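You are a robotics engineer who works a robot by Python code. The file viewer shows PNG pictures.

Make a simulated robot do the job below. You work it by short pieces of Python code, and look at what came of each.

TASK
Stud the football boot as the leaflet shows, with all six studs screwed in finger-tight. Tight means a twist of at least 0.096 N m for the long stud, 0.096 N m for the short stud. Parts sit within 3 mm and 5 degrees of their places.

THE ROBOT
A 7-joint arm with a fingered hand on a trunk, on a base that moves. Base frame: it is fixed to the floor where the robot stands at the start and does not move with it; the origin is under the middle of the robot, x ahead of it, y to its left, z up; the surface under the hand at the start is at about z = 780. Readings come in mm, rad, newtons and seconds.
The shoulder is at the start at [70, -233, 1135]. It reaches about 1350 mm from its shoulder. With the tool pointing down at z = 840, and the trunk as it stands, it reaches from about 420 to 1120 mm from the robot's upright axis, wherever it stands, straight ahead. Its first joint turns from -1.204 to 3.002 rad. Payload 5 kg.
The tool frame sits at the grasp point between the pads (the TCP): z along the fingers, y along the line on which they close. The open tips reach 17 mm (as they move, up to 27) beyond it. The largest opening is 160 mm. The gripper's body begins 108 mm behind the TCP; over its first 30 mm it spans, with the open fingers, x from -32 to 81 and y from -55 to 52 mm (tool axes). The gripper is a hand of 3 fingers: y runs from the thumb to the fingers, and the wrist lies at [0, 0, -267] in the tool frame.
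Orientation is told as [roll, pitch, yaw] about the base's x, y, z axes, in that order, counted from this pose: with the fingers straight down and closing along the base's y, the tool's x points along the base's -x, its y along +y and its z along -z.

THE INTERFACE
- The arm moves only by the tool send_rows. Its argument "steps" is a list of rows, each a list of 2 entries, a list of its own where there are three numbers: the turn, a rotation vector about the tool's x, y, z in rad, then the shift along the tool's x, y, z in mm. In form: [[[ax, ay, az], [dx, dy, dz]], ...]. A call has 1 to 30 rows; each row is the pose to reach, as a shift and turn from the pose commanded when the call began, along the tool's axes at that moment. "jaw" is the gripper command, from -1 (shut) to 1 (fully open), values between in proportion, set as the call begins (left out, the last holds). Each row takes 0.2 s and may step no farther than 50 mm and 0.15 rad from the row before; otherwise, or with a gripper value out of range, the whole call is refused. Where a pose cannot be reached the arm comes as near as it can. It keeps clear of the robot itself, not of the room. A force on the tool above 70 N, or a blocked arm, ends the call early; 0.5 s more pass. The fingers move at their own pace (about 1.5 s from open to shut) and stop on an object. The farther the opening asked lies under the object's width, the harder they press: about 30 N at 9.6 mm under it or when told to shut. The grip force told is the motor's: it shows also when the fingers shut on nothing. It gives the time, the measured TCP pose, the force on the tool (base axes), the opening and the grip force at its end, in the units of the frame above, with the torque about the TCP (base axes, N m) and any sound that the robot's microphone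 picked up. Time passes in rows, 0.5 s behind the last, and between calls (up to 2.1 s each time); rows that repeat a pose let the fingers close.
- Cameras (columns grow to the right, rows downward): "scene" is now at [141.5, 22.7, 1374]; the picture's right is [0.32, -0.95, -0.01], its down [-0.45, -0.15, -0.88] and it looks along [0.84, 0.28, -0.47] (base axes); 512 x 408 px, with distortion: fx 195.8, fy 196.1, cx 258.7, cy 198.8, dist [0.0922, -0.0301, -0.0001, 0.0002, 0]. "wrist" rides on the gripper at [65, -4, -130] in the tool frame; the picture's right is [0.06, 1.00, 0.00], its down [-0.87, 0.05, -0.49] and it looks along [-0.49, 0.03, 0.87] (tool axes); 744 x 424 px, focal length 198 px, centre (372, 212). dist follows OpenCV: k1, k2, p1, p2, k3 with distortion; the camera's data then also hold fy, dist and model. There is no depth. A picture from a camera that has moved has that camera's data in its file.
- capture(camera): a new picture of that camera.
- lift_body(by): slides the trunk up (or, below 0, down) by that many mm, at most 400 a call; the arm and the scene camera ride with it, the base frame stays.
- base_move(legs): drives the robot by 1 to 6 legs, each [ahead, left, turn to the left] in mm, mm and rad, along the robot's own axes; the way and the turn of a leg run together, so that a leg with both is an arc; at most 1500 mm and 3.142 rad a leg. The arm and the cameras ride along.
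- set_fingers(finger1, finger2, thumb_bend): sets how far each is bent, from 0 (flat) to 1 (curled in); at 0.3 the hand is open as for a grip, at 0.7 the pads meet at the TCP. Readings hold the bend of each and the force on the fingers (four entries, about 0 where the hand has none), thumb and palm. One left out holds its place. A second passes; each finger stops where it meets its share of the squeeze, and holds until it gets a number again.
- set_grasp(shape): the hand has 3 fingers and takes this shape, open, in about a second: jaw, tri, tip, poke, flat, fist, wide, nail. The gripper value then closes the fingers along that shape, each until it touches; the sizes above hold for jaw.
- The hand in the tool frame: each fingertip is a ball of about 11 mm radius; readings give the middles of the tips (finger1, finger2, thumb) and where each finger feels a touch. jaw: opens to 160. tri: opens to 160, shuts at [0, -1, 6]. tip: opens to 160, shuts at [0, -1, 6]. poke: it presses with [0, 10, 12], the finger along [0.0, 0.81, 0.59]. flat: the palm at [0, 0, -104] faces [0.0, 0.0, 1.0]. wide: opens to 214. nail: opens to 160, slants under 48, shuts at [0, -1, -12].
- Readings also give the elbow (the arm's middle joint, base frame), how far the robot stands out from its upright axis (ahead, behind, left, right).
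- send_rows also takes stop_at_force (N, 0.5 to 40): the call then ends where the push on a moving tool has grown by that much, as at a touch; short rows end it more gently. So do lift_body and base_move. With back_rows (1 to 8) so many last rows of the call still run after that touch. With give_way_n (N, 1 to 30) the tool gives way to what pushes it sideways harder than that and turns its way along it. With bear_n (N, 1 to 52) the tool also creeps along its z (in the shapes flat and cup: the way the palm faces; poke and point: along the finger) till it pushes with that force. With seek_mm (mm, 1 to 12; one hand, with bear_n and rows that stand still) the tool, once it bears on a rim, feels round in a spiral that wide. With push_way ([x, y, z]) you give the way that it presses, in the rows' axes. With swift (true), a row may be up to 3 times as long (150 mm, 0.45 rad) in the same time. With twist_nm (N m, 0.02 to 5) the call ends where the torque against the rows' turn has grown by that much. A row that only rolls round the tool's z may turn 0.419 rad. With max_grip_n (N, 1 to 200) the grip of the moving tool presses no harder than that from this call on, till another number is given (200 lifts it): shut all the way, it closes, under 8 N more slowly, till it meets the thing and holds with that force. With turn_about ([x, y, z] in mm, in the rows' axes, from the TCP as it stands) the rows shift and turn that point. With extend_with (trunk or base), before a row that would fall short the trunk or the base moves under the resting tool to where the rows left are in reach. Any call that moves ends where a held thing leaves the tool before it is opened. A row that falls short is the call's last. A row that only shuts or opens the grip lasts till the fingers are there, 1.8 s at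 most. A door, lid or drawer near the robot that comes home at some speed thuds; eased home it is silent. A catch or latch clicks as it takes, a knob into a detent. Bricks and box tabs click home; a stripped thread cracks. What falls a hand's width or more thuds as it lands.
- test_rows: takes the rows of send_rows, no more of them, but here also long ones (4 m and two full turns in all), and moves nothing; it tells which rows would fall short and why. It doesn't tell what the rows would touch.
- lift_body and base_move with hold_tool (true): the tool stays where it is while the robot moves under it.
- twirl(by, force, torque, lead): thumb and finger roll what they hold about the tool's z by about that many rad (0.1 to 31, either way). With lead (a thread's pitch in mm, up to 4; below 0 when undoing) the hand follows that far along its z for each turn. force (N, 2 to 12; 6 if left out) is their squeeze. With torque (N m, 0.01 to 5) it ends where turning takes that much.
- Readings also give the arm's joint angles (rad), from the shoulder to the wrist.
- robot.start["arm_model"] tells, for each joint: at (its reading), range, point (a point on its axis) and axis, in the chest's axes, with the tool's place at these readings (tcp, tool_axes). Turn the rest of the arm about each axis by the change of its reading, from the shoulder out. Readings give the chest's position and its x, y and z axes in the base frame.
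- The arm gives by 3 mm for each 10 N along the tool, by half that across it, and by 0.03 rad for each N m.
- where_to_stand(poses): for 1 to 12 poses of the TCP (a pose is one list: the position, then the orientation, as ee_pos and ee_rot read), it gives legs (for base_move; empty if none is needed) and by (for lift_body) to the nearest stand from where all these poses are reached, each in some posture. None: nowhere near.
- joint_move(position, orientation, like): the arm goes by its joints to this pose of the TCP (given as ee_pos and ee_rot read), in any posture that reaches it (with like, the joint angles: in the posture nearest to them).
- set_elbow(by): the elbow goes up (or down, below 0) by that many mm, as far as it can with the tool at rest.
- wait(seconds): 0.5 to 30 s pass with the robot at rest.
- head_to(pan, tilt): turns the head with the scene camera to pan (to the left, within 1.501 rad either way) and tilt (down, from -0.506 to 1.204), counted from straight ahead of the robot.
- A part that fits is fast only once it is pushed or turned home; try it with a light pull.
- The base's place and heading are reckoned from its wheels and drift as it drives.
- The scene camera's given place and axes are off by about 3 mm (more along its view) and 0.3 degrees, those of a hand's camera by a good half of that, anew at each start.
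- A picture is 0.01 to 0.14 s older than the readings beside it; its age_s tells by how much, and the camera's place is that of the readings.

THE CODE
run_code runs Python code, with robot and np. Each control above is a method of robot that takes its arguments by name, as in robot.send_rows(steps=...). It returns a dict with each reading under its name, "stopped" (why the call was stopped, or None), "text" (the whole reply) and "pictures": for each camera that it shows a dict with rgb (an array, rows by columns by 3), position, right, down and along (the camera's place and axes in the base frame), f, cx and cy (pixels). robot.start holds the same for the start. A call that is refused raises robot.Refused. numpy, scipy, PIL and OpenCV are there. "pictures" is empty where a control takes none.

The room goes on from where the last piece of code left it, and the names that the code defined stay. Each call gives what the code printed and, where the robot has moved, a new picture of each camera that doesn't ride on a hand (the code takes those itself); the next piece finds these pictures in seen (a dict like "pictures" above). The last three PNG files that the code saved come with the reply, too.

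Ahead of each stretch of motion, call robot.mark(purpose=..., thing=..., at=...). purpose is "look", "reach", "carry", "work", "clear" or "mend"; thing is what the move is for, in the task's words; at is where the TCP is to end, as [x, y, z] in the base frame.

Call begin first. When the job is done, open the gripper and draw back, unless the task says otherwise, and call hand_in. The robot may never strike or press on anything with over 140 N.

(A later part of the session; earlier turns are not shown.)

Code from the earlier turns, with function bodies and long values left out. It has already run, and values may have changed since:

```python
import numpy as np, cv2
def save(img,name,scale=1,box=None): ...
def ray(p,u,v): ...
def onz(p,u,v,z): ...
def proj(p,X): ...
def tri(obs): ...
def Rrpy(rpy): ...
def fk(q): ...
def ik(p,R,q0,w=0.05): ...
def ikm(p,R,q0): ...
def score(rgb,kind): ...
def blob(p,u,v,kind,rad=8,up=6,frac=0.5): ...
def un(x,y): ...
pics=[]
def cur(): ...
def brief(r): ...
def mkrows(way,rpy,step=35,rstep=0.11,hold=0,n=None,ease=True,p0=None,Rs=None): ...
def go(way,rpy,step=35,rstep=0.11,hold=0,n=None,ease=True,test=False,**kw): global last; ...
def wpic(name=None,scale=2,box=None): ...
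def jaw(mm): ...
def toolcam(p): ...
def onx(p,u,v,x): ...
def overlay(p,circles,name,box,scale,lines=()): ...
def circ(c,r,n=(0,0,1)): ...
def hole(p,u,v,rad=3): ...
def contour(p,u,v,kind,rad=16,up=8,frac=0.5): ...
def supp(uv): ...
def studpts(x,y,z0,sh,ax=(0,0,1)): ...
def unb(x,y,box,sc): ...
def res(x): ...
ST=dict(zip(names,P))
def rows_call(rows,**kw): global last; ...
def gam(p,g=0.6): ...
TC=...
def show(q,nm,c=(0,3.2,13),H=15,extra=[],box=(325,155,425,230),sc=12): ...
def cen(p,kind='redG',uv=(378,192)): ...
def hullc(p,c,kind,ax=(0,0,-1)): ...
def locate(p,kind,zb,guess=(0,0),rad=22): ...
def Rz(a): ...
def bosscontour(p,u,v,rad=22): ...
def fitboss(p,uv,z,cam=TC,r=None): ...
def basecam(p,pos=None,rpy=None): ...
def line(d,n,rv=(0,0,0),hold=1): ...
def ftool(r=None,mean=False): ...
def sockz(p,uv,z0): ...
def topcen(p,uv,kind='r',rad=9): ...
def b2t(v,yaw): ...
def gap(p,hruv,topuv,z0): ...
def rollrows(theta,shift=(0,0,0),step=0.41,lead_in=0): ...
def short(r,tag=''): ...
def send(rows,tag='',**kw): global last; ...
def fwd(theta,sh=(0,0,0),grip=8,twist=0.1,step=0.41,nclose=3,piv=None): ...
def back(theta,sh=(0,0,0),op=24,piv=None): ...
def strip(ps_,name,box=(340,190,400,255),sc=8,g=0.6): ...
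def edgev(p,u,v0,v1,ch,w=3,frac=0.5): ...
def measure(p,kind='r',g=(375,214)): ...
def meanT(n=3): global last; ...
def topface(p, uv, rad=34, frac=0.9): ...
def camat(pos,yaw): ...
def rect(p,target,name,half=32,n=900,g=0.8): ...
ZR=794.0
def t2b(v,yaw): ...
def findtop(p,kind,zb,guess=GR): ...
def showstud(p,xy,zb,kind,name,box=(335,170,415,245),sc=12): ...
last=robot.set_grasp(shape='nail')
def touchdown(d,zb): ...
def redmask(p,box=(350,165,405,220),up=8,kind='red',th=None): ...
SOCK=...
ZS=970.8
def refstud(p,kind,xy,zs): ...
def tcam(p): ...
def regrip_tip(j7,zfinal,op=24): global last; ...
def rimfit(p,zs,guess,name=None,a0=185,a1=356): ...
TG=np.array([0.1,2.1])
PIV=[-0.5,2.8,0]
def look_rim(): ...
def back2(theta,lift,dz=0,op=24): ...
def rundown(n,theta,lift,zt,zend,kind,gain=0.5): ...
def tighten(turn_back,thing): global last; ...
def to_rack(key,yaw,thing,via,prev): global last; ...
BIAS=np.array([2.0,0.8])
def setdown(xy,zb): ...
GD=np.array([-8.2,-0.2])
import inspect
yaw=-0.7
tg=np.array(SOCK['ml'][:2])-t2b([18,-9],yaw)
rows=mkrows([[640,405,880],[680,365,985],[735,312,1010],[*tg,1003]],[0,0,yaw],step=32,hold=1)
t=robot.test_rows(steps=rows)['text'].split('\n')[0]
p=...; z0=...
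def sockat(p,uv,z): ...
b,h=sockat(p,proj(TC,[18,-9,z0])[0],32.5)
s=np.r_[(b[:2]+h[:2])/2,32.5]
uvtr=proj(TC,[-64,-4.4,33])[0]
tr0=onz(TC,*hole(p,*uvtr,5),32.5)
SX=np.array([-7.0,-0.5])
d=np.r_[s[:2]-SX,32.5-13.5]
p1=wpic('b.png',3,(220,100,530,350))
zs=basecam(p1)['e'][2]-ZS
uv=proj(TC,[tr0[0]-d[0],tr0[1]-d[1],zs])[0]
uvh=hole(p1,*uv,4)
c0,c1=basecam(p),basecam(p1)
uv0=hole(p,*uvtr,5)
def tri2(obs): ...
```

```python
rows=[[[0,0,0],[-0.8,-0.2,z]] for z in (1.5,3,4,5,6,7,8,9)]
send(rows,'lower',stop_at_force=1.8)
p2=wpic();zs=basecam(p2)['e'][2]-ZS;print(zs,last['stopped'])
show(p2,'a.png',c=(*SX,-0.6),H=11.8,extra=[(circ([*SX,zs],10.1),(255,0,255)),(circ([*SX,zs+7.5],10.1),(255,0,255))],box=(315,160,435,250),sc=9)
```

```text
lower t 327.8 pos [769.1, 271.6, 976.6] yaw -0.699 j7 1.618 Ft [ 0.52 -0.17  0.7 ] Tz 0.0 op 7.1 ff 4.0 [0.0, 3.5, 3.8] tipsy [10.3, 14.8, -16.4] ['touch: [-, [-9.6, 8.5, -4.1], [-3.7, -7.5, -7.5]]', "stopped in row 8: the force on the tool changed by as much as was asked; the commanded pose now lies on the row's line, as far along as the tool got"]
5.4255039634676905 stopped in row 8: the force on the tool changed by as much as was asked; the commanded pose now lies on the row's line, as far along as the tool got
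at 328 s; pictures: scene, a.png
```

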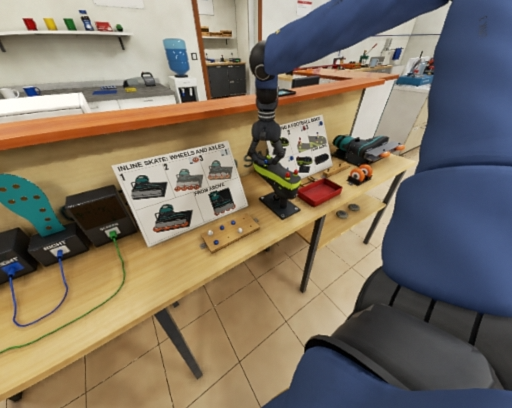

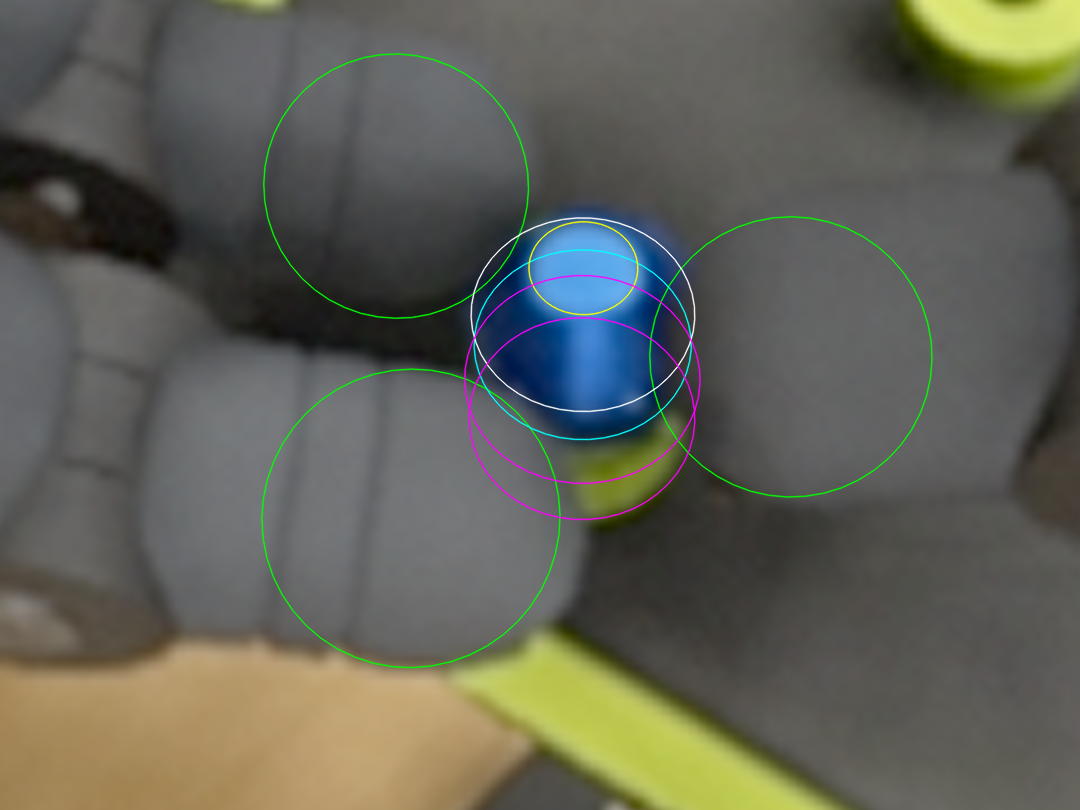

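```python
robot.mark(purpose="work",thing="short blue stud in the left ball socket",at=list(last['ee_pos']))
send(rollrows(1.27,step=0.16),'turn',bear_n=1.5,turn_about=[-7.5,0.4,0],twist_nm=0.1)
p3=wpic();zs=basecam(p3)['e'][2]-ZS;print(zs,last['stopped'])
show(p3,'a.png',c=(*SX,-0.6),H=11.8,extra=[(circ([*SX,zs],10.1),(255,0,255)),(circ([*SX,zs+7.5],10.1),(255,0,255))],box=(315,160,435,250),sc=9)
print(rimfit(p3,zs,SX,a0=185,a1=270))
```

```text
turn t 329.8 pos [776.2, 274.2, 973.6] yaw -1.977 j7 2.852 Ft [-0.38  2.67 -2.19] Tz 0.03 op 7.0 ff 4.0 [0.0, 5.0, 2.9] tipsy [10.3, 14.8, -16.4] ['touch: [-, [-9.4, 7.8, -3.6], [-3.6, -7.0, -9.2]]']
2.899000830135037 None
(array([-6.21, -1.08]), 10, np.float64(0.025665572768951476))
at 330 s; pictures: scene, a.png
```

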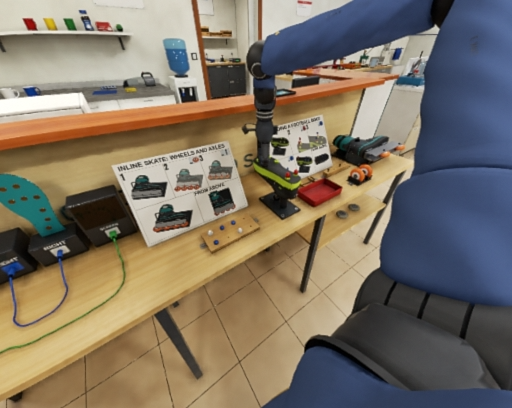

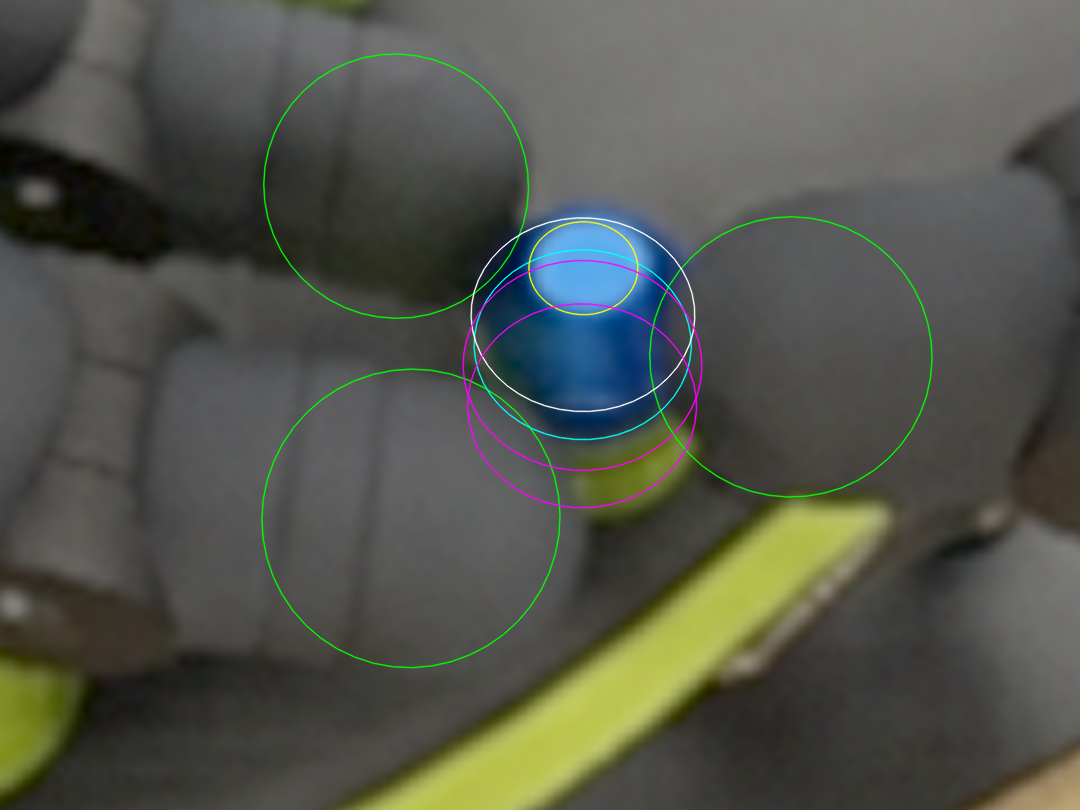

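```python
def regrip_tip2(sxy,j7,zfinal,op=24):
    global last
    z=last['ee_pos'][2];up=1020-z;d=np.array(sxy)-TG
    send([[[0,0,0],[0,0,0]],[[0,0,0],[0,0,-up*0.15]],[[0,0,0],[d[0]*.3,d[1]*.3,-up*0.55]],[[0,0,0],[d[0],d[1],-up]]],'up',jaw=jaw(26),max_grip_n=8)
    q=wpic()
    last=robot.set_grasp(shape='tip');short(last)
    th=j7-last['joint angles'][6];dz=last['ee_pos'][2]-zfinal
    dz=up+z-zfinal
    rows=rollrows(th)
    while len(rows)<7: rows.append(rows[-1])
    rows+=[[[0,0,th],[0,0,dz*s]] for s in (0.3,0.7,1,1)]
    send(rows,'swing',jaw=jaw(op),turn_about=PIV)
    return q
robot.mark(purpose="reach",thing="short blue stud in the left ball socket",at=[774.5,268.8,989])
q=regrip_tip2([-6.8,-0.7],-2.6,989.5)
p,zs,xy,ok=look_rim()
strip([q,p],'a.png',box=(330,170,410,275),sc=7)
```

```text
up t 332.1 pos [772.1, 270.3, 1020.6] yaw -1.971 j7 2.808 Ft [-0.41  0.06  0.9 ] Tz -0.02 op 25.6 ff 0.2 [0.0, 0.0, 0.0] tipsy [23.1, 23.8, -24.7] []
 t 333.0 pos [772.8, 269.6, 1021.7] yaw -1.971 j7 2.81 Ft [-0.37  0.15  0.8 ] Tz 0.02 op 158.5 ff 0.1 [0.1, 0.0, 0.0] tipsy [87.3, 87.0, -89.4] []
swing t 337.1 pos [773.8, 271.7, 990.5] yaw -2.848 j7 -2.452 Ft [-0.18  0.26 -0.  ] Tz 0.02 op 23.8 ff 0.1 [0.1, 0.0, 0.1] tipsy [22.7, 22.8, -24.3] []
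   plane 19.9 stud [-0.07  1.12] 15 0.08
at 337 s; pictures: scene, a.png
```

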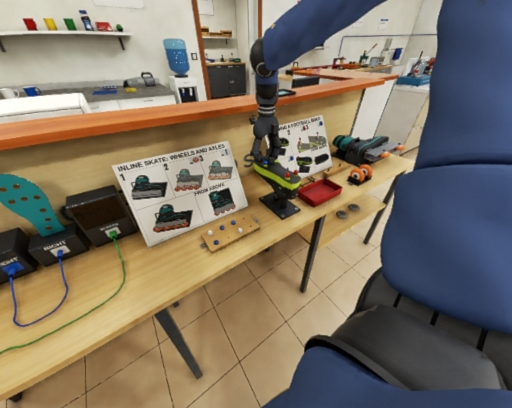

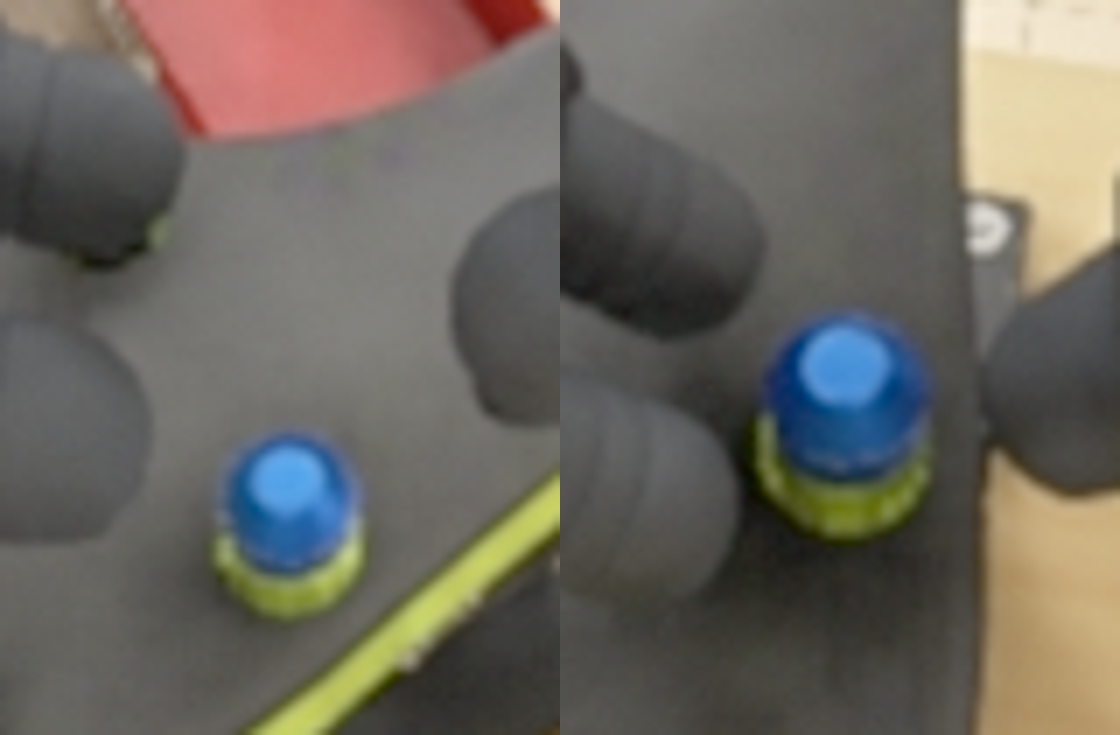

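```python
robot.mark(purpose="work",thing="screw the short blue stud into the left ball socket",at=[773.8,271.7,986])
sh=rundown(2,5.3,0,17,15,'b')
p,zs,xy,ok=look_rim()
strip(sh+[p],'a.png',box=(340,195,400,268),sc=7)
```

```text
plane 19.9 stud [-0.06  1.2 ] 13 0.04
fwd t 341.0 pos [771.3, 271.1, 988.9] yaw -1.868 j7 2.69 Ft [ 1.15 -4.11  0.41] Tz 0.0 op 4.7 ff 7.9 [3.6, 4.3, 8.9] tipsy [12.4, 12.7, -13.9] ['touch: [[7.3, 8.9, 5.7], [-8.2, 8.6, 6.8], [1.5, -5.4, 5.8]]']
back t 346.0 pos [773.9, 271.3, 987.1] yaw -2.839 j7 -2.416 Ft [-0.59  0.55  0.2 ] Tz 0.0 op 23.3 ff 0.0 [0.1, 0.0, 0.1] tipsy [22.5, 23.2, -24.7] []
   plane 16.4 stud [-0.37  1.79] 17 0.25
fwd t 350.5 pos [771.0, 269.6, 987.1] yaw -1.862 j7 2.691 Ft [3.56 1.44 0.4 ] Tz 0.02 op 3.5 ff 7.5 [7.3, 5.5, 6.6] tipsy [11.4, 11.2, -14.2] ['touch: [[7.4, 7.0, 6.2], [-8.1, 6.7, 6.9], [0.2, -5.1, 5.3]]']
back t 355.1 pos [773.6, 271.8, 989.0] yaw -2.844 j7 -2.4 Ft [0.16 1.2  0.4 ] Tz 0.01 op 23.2 ff 0.0 [0.0, 0.0, 0.0] tipsy [22.0, 22.7, -24.6] []
   plane 17.4 stud [-0.45  2.  ] 10 0.09
at 355 s; pictures: scene, a.png
```

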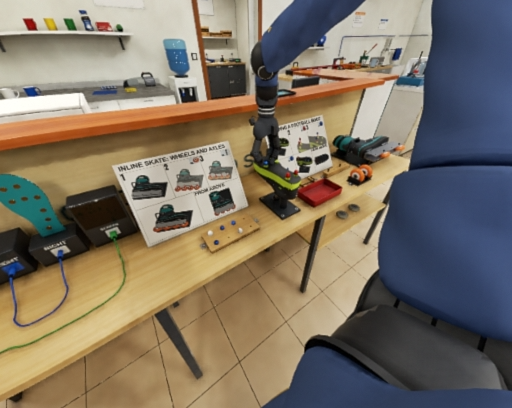

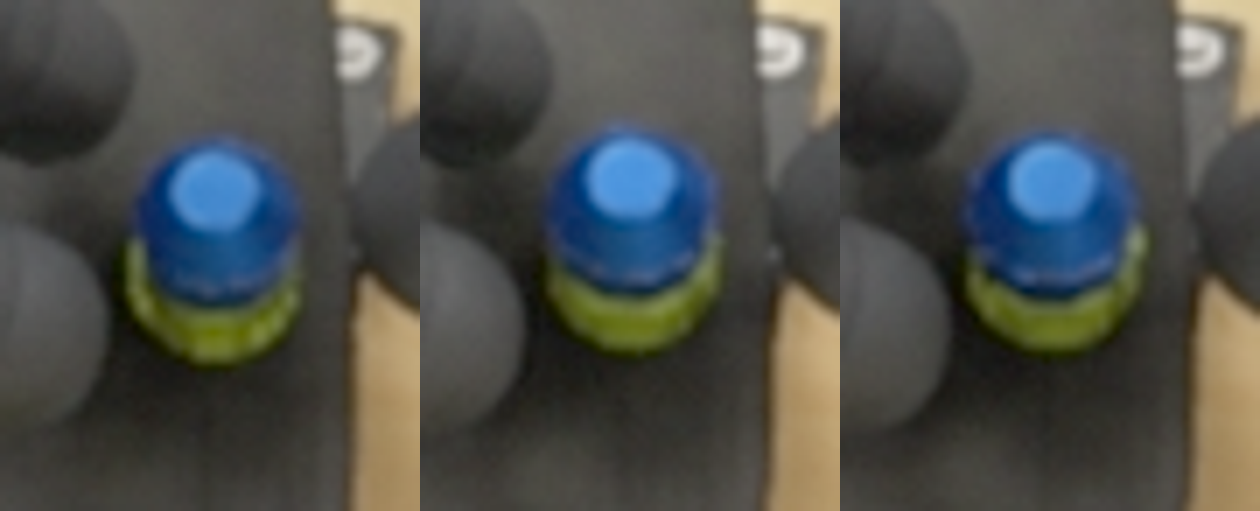

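```python
sh=rundown(2,5.3,0,15.5,15,'b')
if not last['stopped']:
    p,zs,xy,ok=look_rim()
else: p=wpic()
strip(sh+[p],'a.png',box=(340,195,400,268),sc=7)
```

```text
plane 17.4 stud [-0.46  2.07] 13 0.08
fwd t 359.6 pos [770.7, 270.2, 986.6] yaw -1.862 j7 2.693 Ft [ 1.73 -1.56  1.69] Tz 0.06 op 4.9 ff 6.1 [3.4, 4.2, 5.6] tipsy [11.9, 11.7, -15.3] ['touch: [[6.8, 7.1, 6.0], [-8.8, 6.3, 5.7], [0.0, -5.0, 5.0]]']
back t 364.4 pos [774.1, 271.0, 986.1] yaw -2.837 j7 -2.403 Ft [ 0.22 -0.35 -0.2 ] Tz -0.02 op 25.1 ff 0.1 [0.0, 0.0, 0.0] tipsy [21.8, 23.0, -24.2] []
   plane 14.8 stud [0.45 1.28] 15 0.06
fwd t 368.9 pos [771.4, 270.6, 986.4] yaw -1.862 j7 2.698 Ft [-1.69  0.61  0.11] Tz 0.02 op 4.4 ff 7.6 [4.9, 6.6, 6.2] tipsy [12.1, 10.5, -15.6] ['touch: [[7.4, 8.6, 5.2], [-8.2, 6.3, 5.6], [0.2, -5.4, 6.0]]']
back t 373.5 pos [773.3, 271.8, 985.4] yaw -2.837 j7 -2.403 Ft [ 0.18 -0.26  0.5 ] Tz -0.01 op 24.9 ff 0.0 [0.0, 0.1, 0.0] tipsy [22.8, 23.2, -23.4] []
   plane 15.3 stud [1.11 1.26] 9 0.03
at 374 s; pictures: scene, a.png
```

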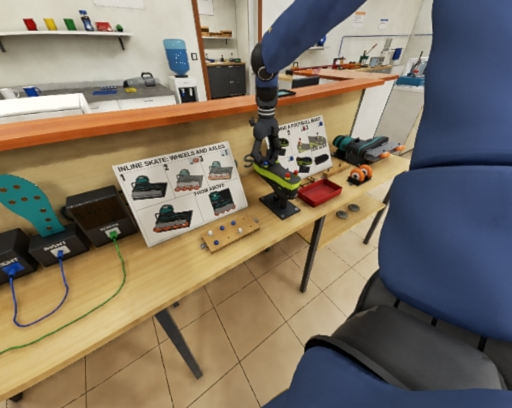

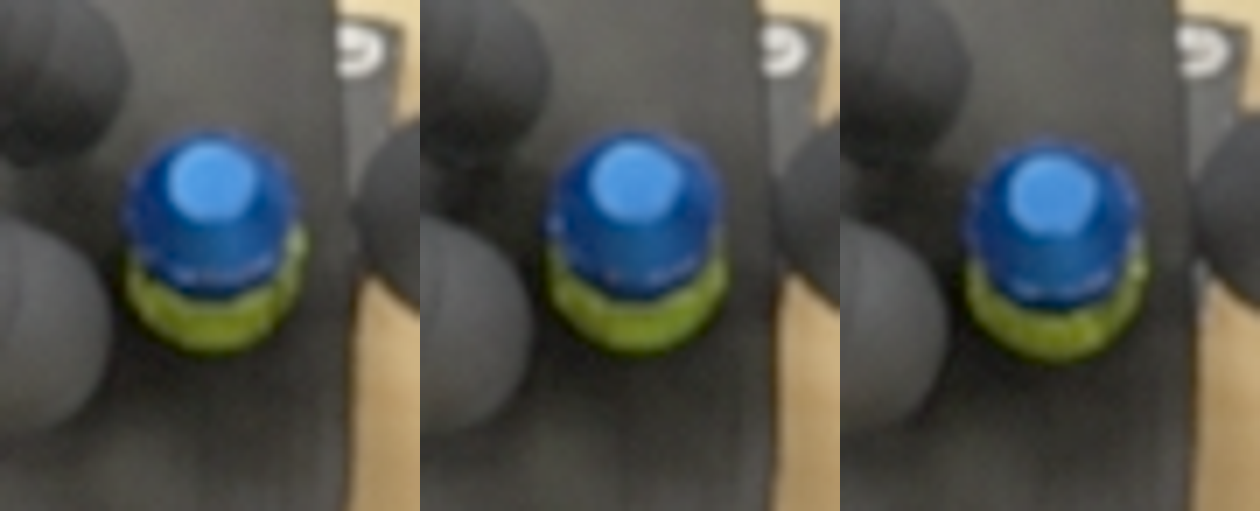

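```python
def look_rim():
    p=wpic();zs=basecam(p)['e'][2]-ZS
    xy,n,e=rimfit(p,zs,TG);print('   plane',round(zs,1),'stud',xy,n,round(e,2))
    ok=n>=7 and e<0.5 and np.abs(xy-TG).max()<4
    return p,zs,xy,ok
fwd(5.3,sh=(0.3,-0.3,0),twist=0.07)
print(last['stopped']);p=wpic()
strip([pics[-2],p],'a.png',box=(340,195,400,268),sc=7)
```

```text
fwd t 378.1 pos [769.8, 271.6, 987.5] yaw -1.859 j7 2.693 Ft [ 2.36 -2.17 -4.51] Tz 0.09 op 5.7 ff 8.1 [6.0, 5.2, 5.2] tipsy [3.0, 14.9, -13.9] ['touch: [[7.1, 3.6, 7.6], [-9.0, 9.5, 8.0], [-0.7, -4.5, 7.9]]']
None
at 378 s; pictures: scene, a.png
```

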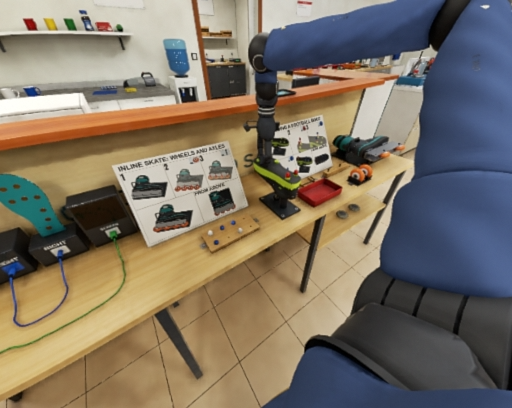

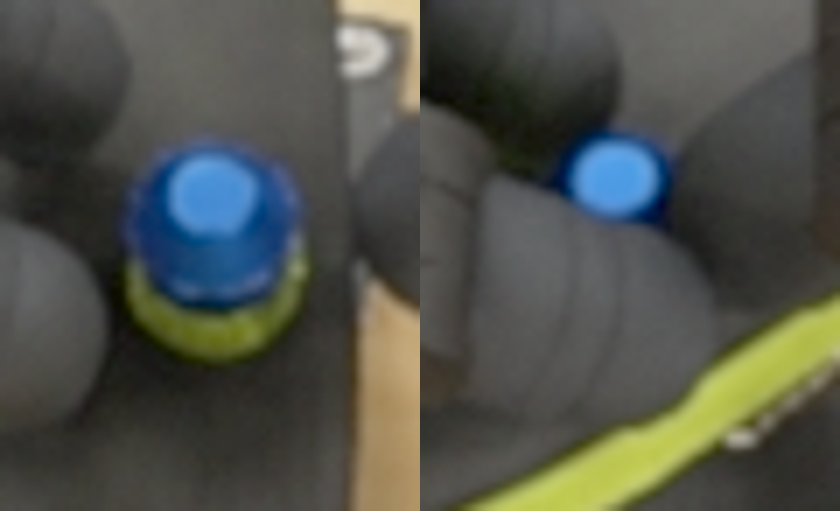

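```python
robot.mark(purpose="work",thing="tighten the short blue stud in the left ball socket",at=[773,271,985])
back2(0.9,0,0.5)
tighten(0,"tighten the short blue stud in the left ball socket")
```

```text
back t 381.2 pos [770.2, 268.2, 986.4] yaw -0.957 j7 1.831 Ft [-0.11  0.16  0.5 ] Tz -0.04 op 23.5 ff 0.1 [0.1, 0.1, 0.0] tipsy [23.4, 23.1, -21.7] []
   plane 16.0 stud [-1.58  3.45] 18 0.07
grip t 382.7 pos [770.7, 266.1, 983.4] yaw -0.957 j7 1.831 Ft [-0.12 -2.78 -0.09] Tz -0.01 op 4.5 ff 14.1 [4.3, 5.3, 12.9] tipsy [13.5, 10.2, -14.5] ['mean force: [-0.76, -0.53, 0.36]', 'touch: [[8.6, 9.0, 5.6], [-7.0, 6.1, 6.0], [0.1, -4.3, 5.7]]']
tight t 386.0 pos [771.0, 266.4, 983.2] yaw -1.224 j7 2.087 Ft [ 0.53 -3.53 -0.49] Tz 0.1 op 3.8 ff 14.2 [13.0, 6.7, 14.0] tipsy [12.1, 9.1, -14.5] ['touch: [[7.8, 8.4, 4.7], [-7.4, 7.1, 5.2], [1.1, -5.2, 5.3]]', 'stopped in row 8: the torque grew by the amount asked; the commanded pose is now the measured one']
T [[0.01], [0.03], [0.11]] F [ 0.17 -2.92 -0.37]
at 386 s; pictures: scene, a.png
```

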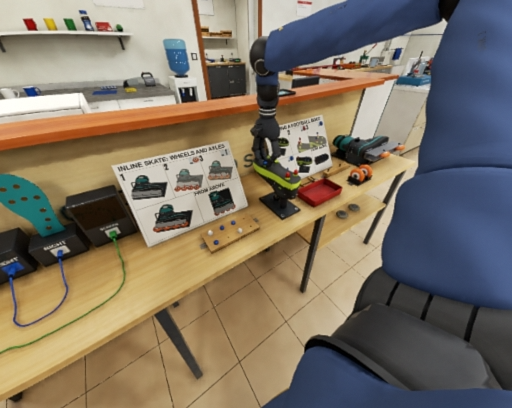

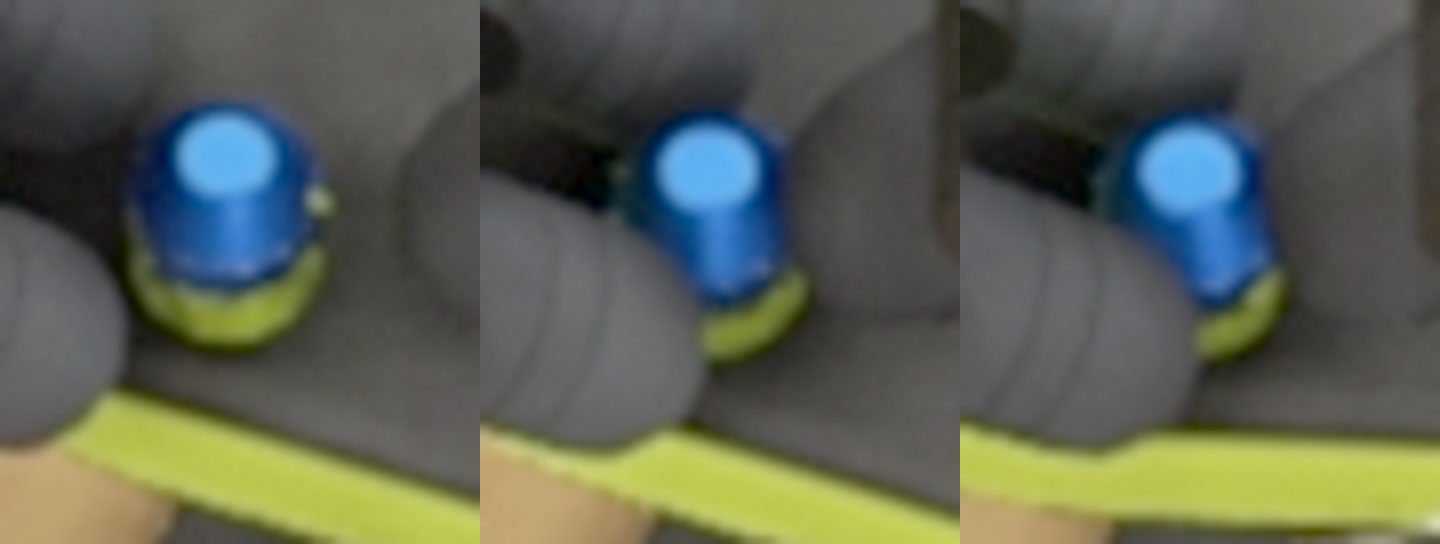

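```python
send([[[0,0,0.03*i],[0,0,0]] for i in range(1,5)],'nudge',twist_nm=0.06,turn_about=PIV)
meanT(2)
pa=wpic();strip([pics[-2],pa],'a.png',box=(340,200,400,268),sc=8)
```

```text
nudge t 387.9 pos [770.5, 266.9, 985.0] yaw -1.32 j7 2.183 Ft [-1.21 -0.11 -0.8 ] Tz 0.13 op 3.6 ff 14.0 [15.6, 7.6, 13.3] tipsy [13.6, 9.1, -12.3] ['touch: [[7.9, 9.4, 5.3], [-7.3, 7.8, 5.7], [1.6, -5.8, 4.9]]', 'stopped in row 4: the torque grew by the amount asked; the commanded pose is now the measured one']
T [[-0.02, 0.0], [0.01, 0.01], [0.12, 0.14]] F [-1.07 -0.01  0.32]
at 389 s; pictures: scene, a.png
```

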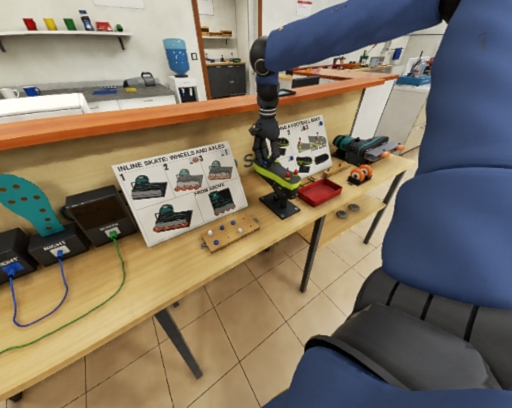

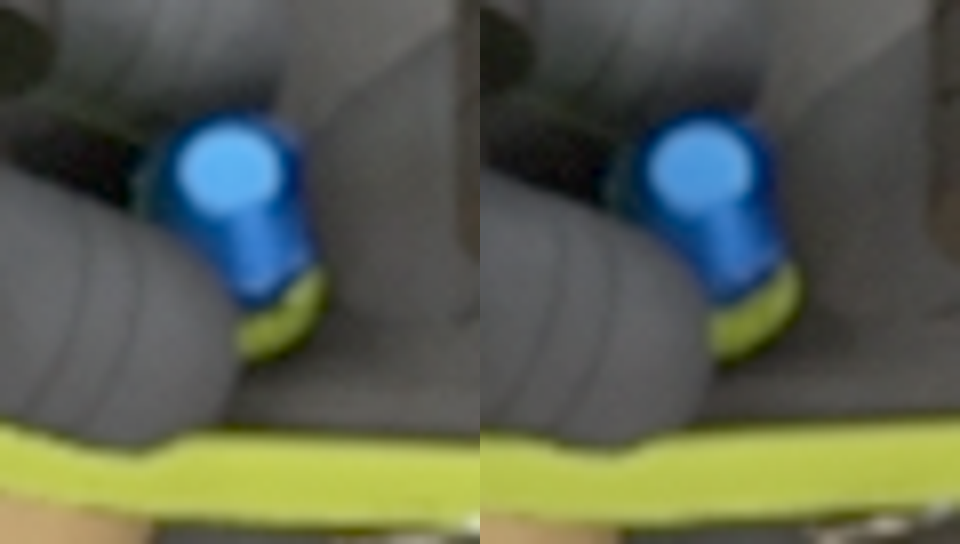

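```python
GR=np.array([-7.8,-0.2]);print(GD,ST,BIAS)
for key,yaw in (('b3',-0.3),('b3',0.1),('b2',1.0),('b1',1.0)):
    tgt=ST[key]+BIAS-t2b(GR,yaw)
    rows=mkrows([[771,267,1020],[700,380,995],[*(tgt+[12,-30]),900],[*tgt,850],[*tgt,793]],[0,0,yaw],step=40,rstep=0.135)
    print(key,yaw,tgt,len(rows),robot.test_rows(steps=rows)['text'][:400])
```

```text
[-8.2 -0.2] {'r1': array([681.76, 411.78]), 'r2': array([612.29, 502.17]), 'b1': array([665.7 , 510.72]), 'b2': array([673.94, 461.36]), 'b3': array([604.14, 551.47]), 'b4': array([629.15, 403.33])} [2.  0.8]
b3 -0.3 [598.75 554.77] 16 every row is in reach
fingertips at the last pose, as now bent (base frame): [[589.0, 571.0, 786.0], [616.0, 559.0, 785.0], [596.0, 542.0, 786.0]]
b3 0.1 [598.36 551.69] 16 every row is in reach
fingertips at the last pose, as now bent (base frame): [[583.0, 563.0, 786.0], [613.0, 562.0, 785.0], [600.0, 538.0, 786.0]]
b2 1.0 [671.56 455.71] 23 every row is in reach
fingertips at the last pose, as now bent (base frame): [[653.0, 450.0, 786.0], [673.0, 473.0, 785.0], [683.0, 448.0, 786.0]]
b1 1.0 [663.31 505.06] 23 every row is in reach
fingertips at the last pose, as now bent (base frame): [[645.0, 499.0, 786.0], [664.0, 522.0, 785.0], [675.0, 498.0, 786.0]]
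at 389 s; pictures: scene
```

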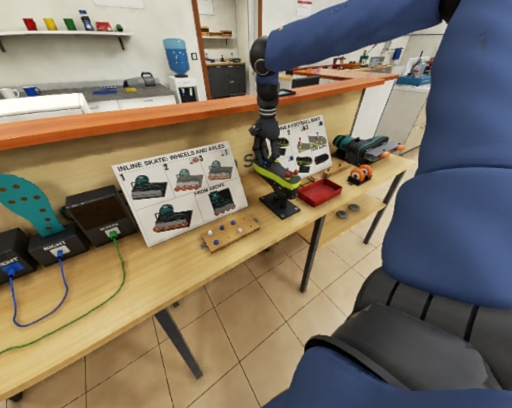

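```python
def to_rack(key,yaw,thing,via,prev):
    global last
    robot.mark(purpose="clear",thing=prev,at=[last['ee_pos'][0],last['ee_pos'][1],1020])
    up=1020-last['ee_pos'][2]
    send([[[0,0,0],[0,0,0]],[[0,0,0],[0,0,-up*0.15]],[[0,0,0],[0,0,-up*0.55]],[[0,0,0],[0,0,-up]]],'up',jaw=jaw(26),max_grip_n=12)
    pk=wpic();strip([pk],'c.png',box=(330,190,410,285),sc=8)
    tgt=ST[key]+BIAS-t2b(GR,yaw)
    robot.mark(purpose="reach",thing=thing,at=[tgt[0],tgt[1],793])
    last=robot.set_grasp(shape='nail')
    rows=mkrows(via+[[*tgt,850],[*tgt,804]],[0,0,yaw],step=34,rstep=0.135,hold=1)
    rv=np.array(rows[-1][0]);k=max(i for i,r_ in enumerate(rows) if r_[1][2]<rows[-1][1][2]-40)+1
    if np.linalg.norm(rv)/k<0.148:
        for i in range(len(rows)): rows[i][0]=(rv*min(1,(i+1)/k)).tolist()
    t=robot.test_rows(steps=rows)['text'].split('\n')[0];print(len(rows),k,t)
    if not t.startswith('every'): return None,None,None
    send(rows,'go',jaw=jaw(26))
    p=wpic('b.png',3,(220,100,530,350));zb=basecam(p)['e'][2]-ZR
    xy,e=locate(p,'b',zb,guess=GR,rad=20);print('zb',zb,'stud',xy,e)
    show(p,'a.png',c=(*xy,zb),H=11.8,box=(315,150,435,240),sc=10)
    return p,zb,xy
p,zb,xy=to_rack('b3',-0.3,"short blue stud on the rack",[[725,350,1012],[625,510,910]],"short blue stud in the left ball socket")
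```

```text
up t 391.0 pos [770.7, 267.4, 1018.7] yaw -1.326 j7 2.161 Ft [-0.7  -0.07  0.1 ] Tz 0.01 op 27.7 ff 0.0 [0.1, 0.1, 0.1] tipsy [23.8, 24.4, -25.1] []
18 14 every row is in reach
go t 396.8 pos [598.5, 554.1, 803.4] yaw -0.297 j7 1.955 Ft [-0.43  0.65 -0.9 ] Tz 0.03 op 26.5 ff 0.0 [0.1, 0.0, 0.0] tipsy [23.3, 24.2, -24.5] []
zb 9.196312870469683 stud [-7.85  2.06] [ 0.32 -0.28 -0.04  0.31]
at 397 s; pictures: scene, c.png, b.png, a.png
```

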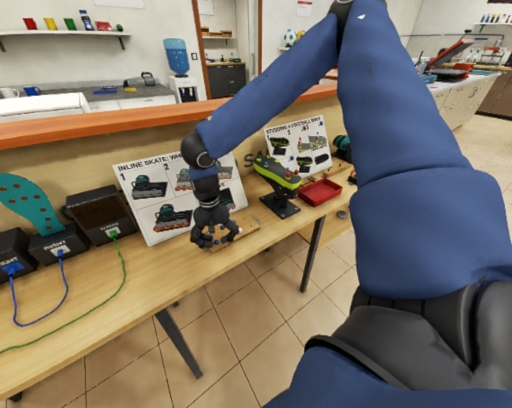

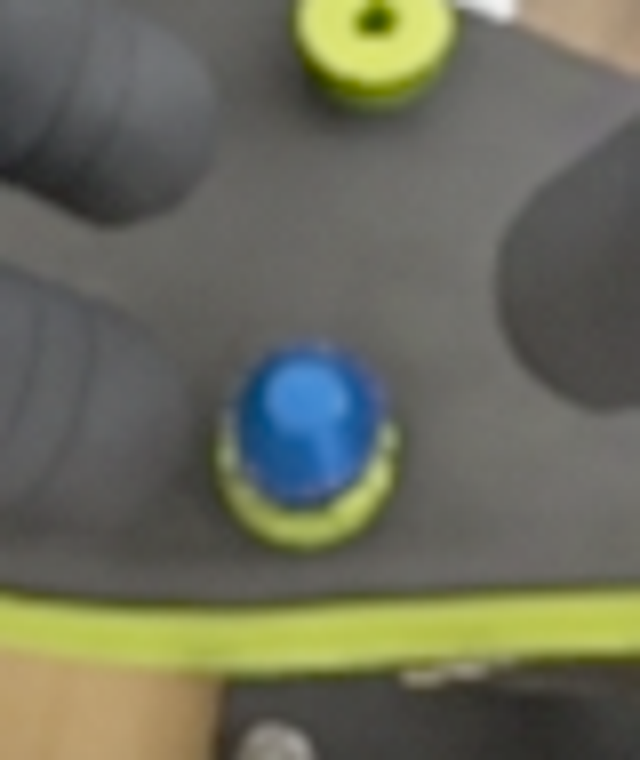

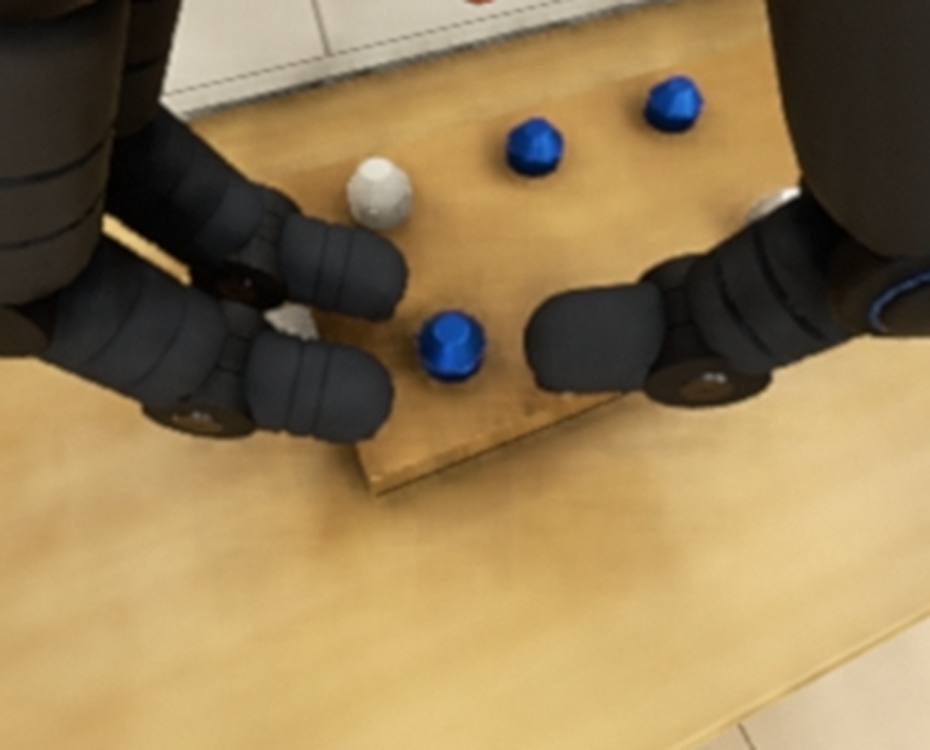

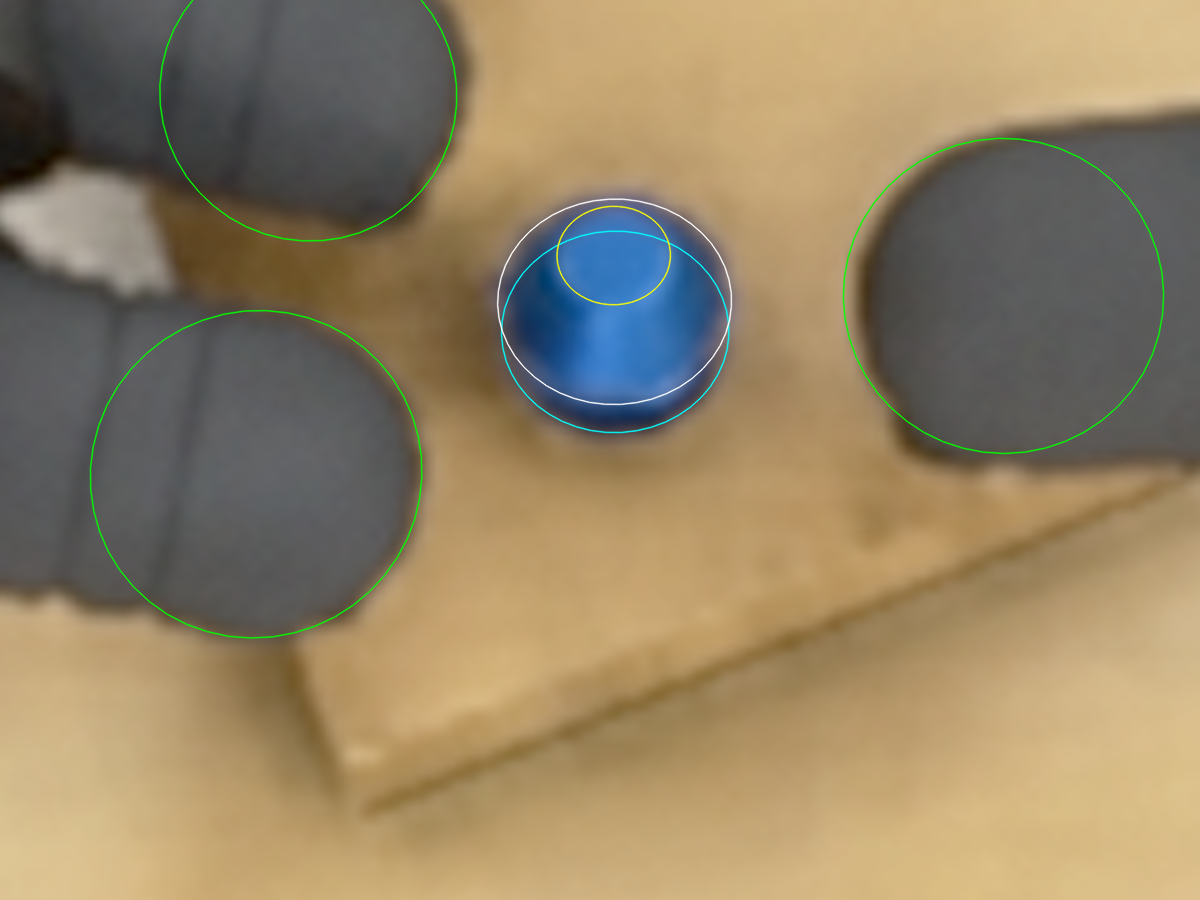

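```python
d=xy-np.array([-7.5,-0.3])
send([[[0,0,0],[d[0]*.6,d[1]*.6,3]],[[0,0,0],[d[0],d[1],7]],[[0,0,0],[d[0],d[1],9.5]],[[0,0,0],[d[0],d[1],10.4]],[[0,0,0],[d[0],d[1],10.4]]],'down')
p=wpic();zb=basecam(p)['e'][2]-ZR
xy,e=locate(p,'b',-1.2,guess=GR,rad=20);print('zb',zb,'stud',xy,e,last['finger forces'])
show(p,'a.png',c=(*xy,-1.2),H=11.8,box=(315,160,435,250),sc=9)
```

```text
down t 397.9 pos [599.5, 555.4, 791.9] yaw -0.297 j7 1.955 Ft [ 0.09 -0.03 -1.1 ] Tz -0.03 op 26.6 ff 0.0 [0.0, 0.0, 0.9] tipsy [23.3, 24.2, -24.5] ['touch: [-, -, [-0.1, -24.7, -0.9]]']
zb -1.4416019687757853 stud [-8.14  0.06] [-0.33 -0.09 -0.04  0.12] [0.0, 0.0, 0.0, 0.1, 0.9, 0.1]
at 398 s; pictures: scene, a.png
```

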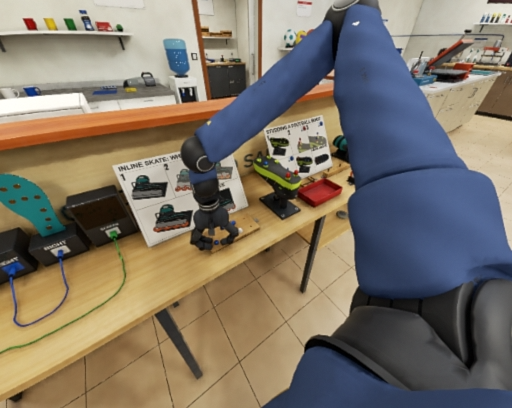

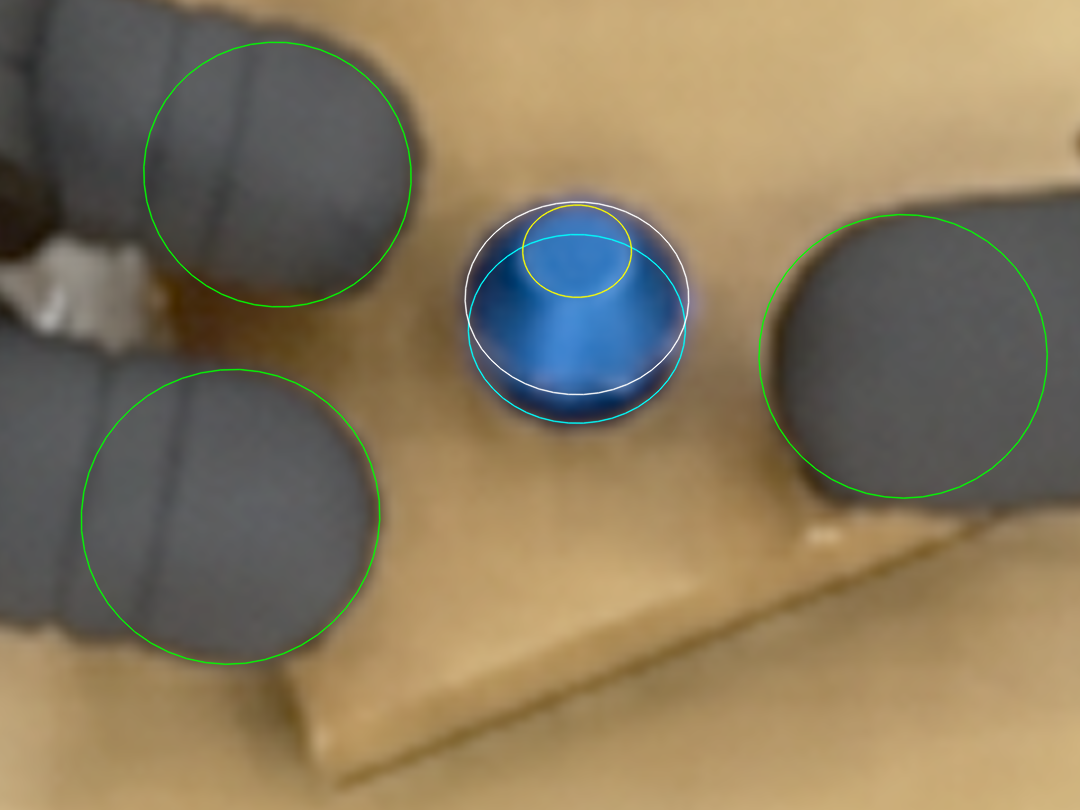

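```python
send([[[0,0,0],[-0.5,0.3,-0.7]]],'ease')
if max(last['finger forces'])<0.6:
    send([[[0,0,0],[0,0,0]]]*9,'close',jaw=-1,max_grip_n=4)
pa=wpic();strip([p,pa],'a.png',box=(335,170,415,245),sc=8);print(last['fingertips'])
```

```text
ease t 398.3 pos [600.2, 555.2, 792.9] yaw -0.297 j7 1.955 Ft [ 0.18 -1.42 -1.8 ] Tz 0.02 op 26.6 ff 0.1 [0.0, 0.1, 1.5] tipsy [23.3, 24.2, -24.5] ['touch: [-, -, [0.1, -25.5, -0.5]]']
[[15.2, 23.3, -12.1], [-14.1, 24.2, -12.3], [0.1, -24.5, -13.9]]
at 398 s; pictures: scene, a.png
```

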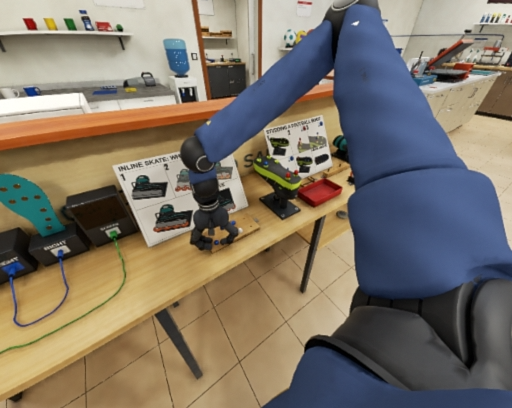

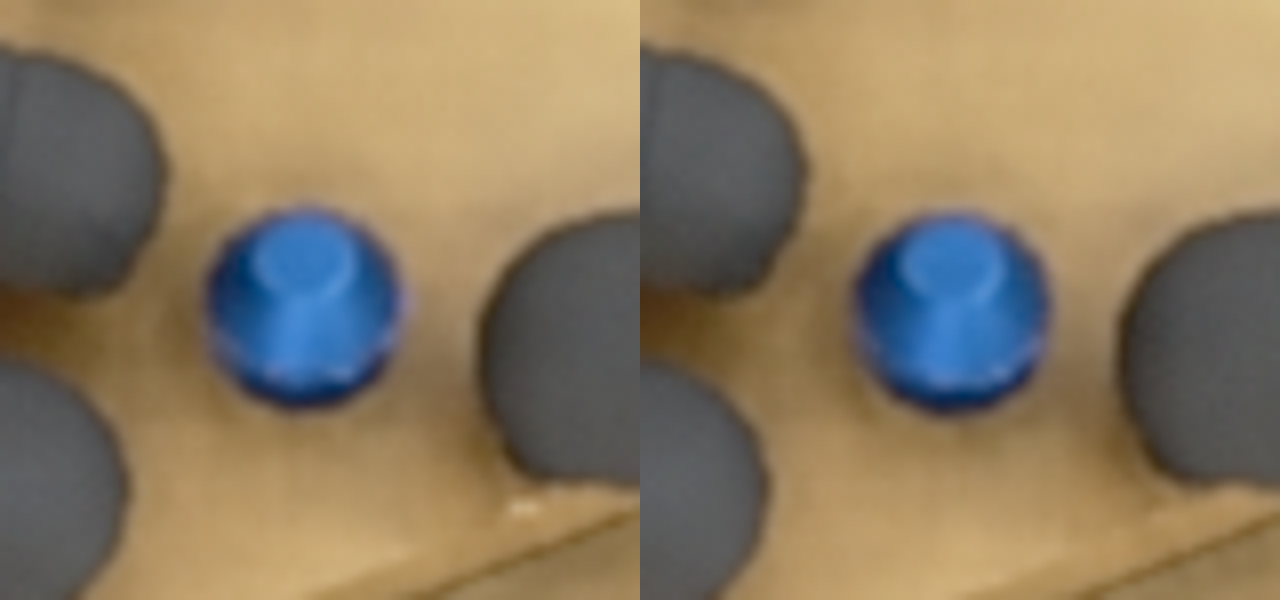

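```python
send([[[0,0,0],[0,0,-0.9]]],'ease')
if max(last['finger forces'])<0.6:
    p=wpic();print(basecam(p)['e'],locate(p,'b',-0.8,guess=GR,rad=20))
    send([[[0,0,0],[0,0,0]]]*9,'close',jaw=-1,max_grip_n=4)
pa=wpic();strip([p,pa],'a.png',box=(335,170,415,245),sc=8);print(last['fingertips'])
```

```text
ease t 398.9 pos [598.7, 555.4, 794.4] yaw -0.297 j7 1.957 Ft [ 0.92 -0.07  0.69] Tz 0.01 op 26.5 ff 0.0 [0.0, 0.1, 0.0] tipsy [23.3, 24.2, -24.5] []
[598.73 555.17 794.3 ] (array([-7.93, -1.16]), array([ 0.56, -0.29, -0.06,  0.15], dtype=float32))
close t 401.5 pos [598.7, 555.4, 794.7] yaw -0.297 j7 1.957 Ft [ 0.35 -0.53 -1.5 ] Tz -0.02 op 6.6 ff 3.0 [0.1, 3.0, 3.0] tipsy [9.4, 14.2, -18.7] ['mean force: [0.04, -0.02, 0.48]', 'touch: [-, [-10.1, 7.0, -3.2], [-5.4, -9.0, -4.5]]']
[[15.8, 9.4, -12.6], [-14.5, 14.2, -10.8], [-0.9, -18.7, -12.9]]
at 402 s; pictures: scene, a.png
```

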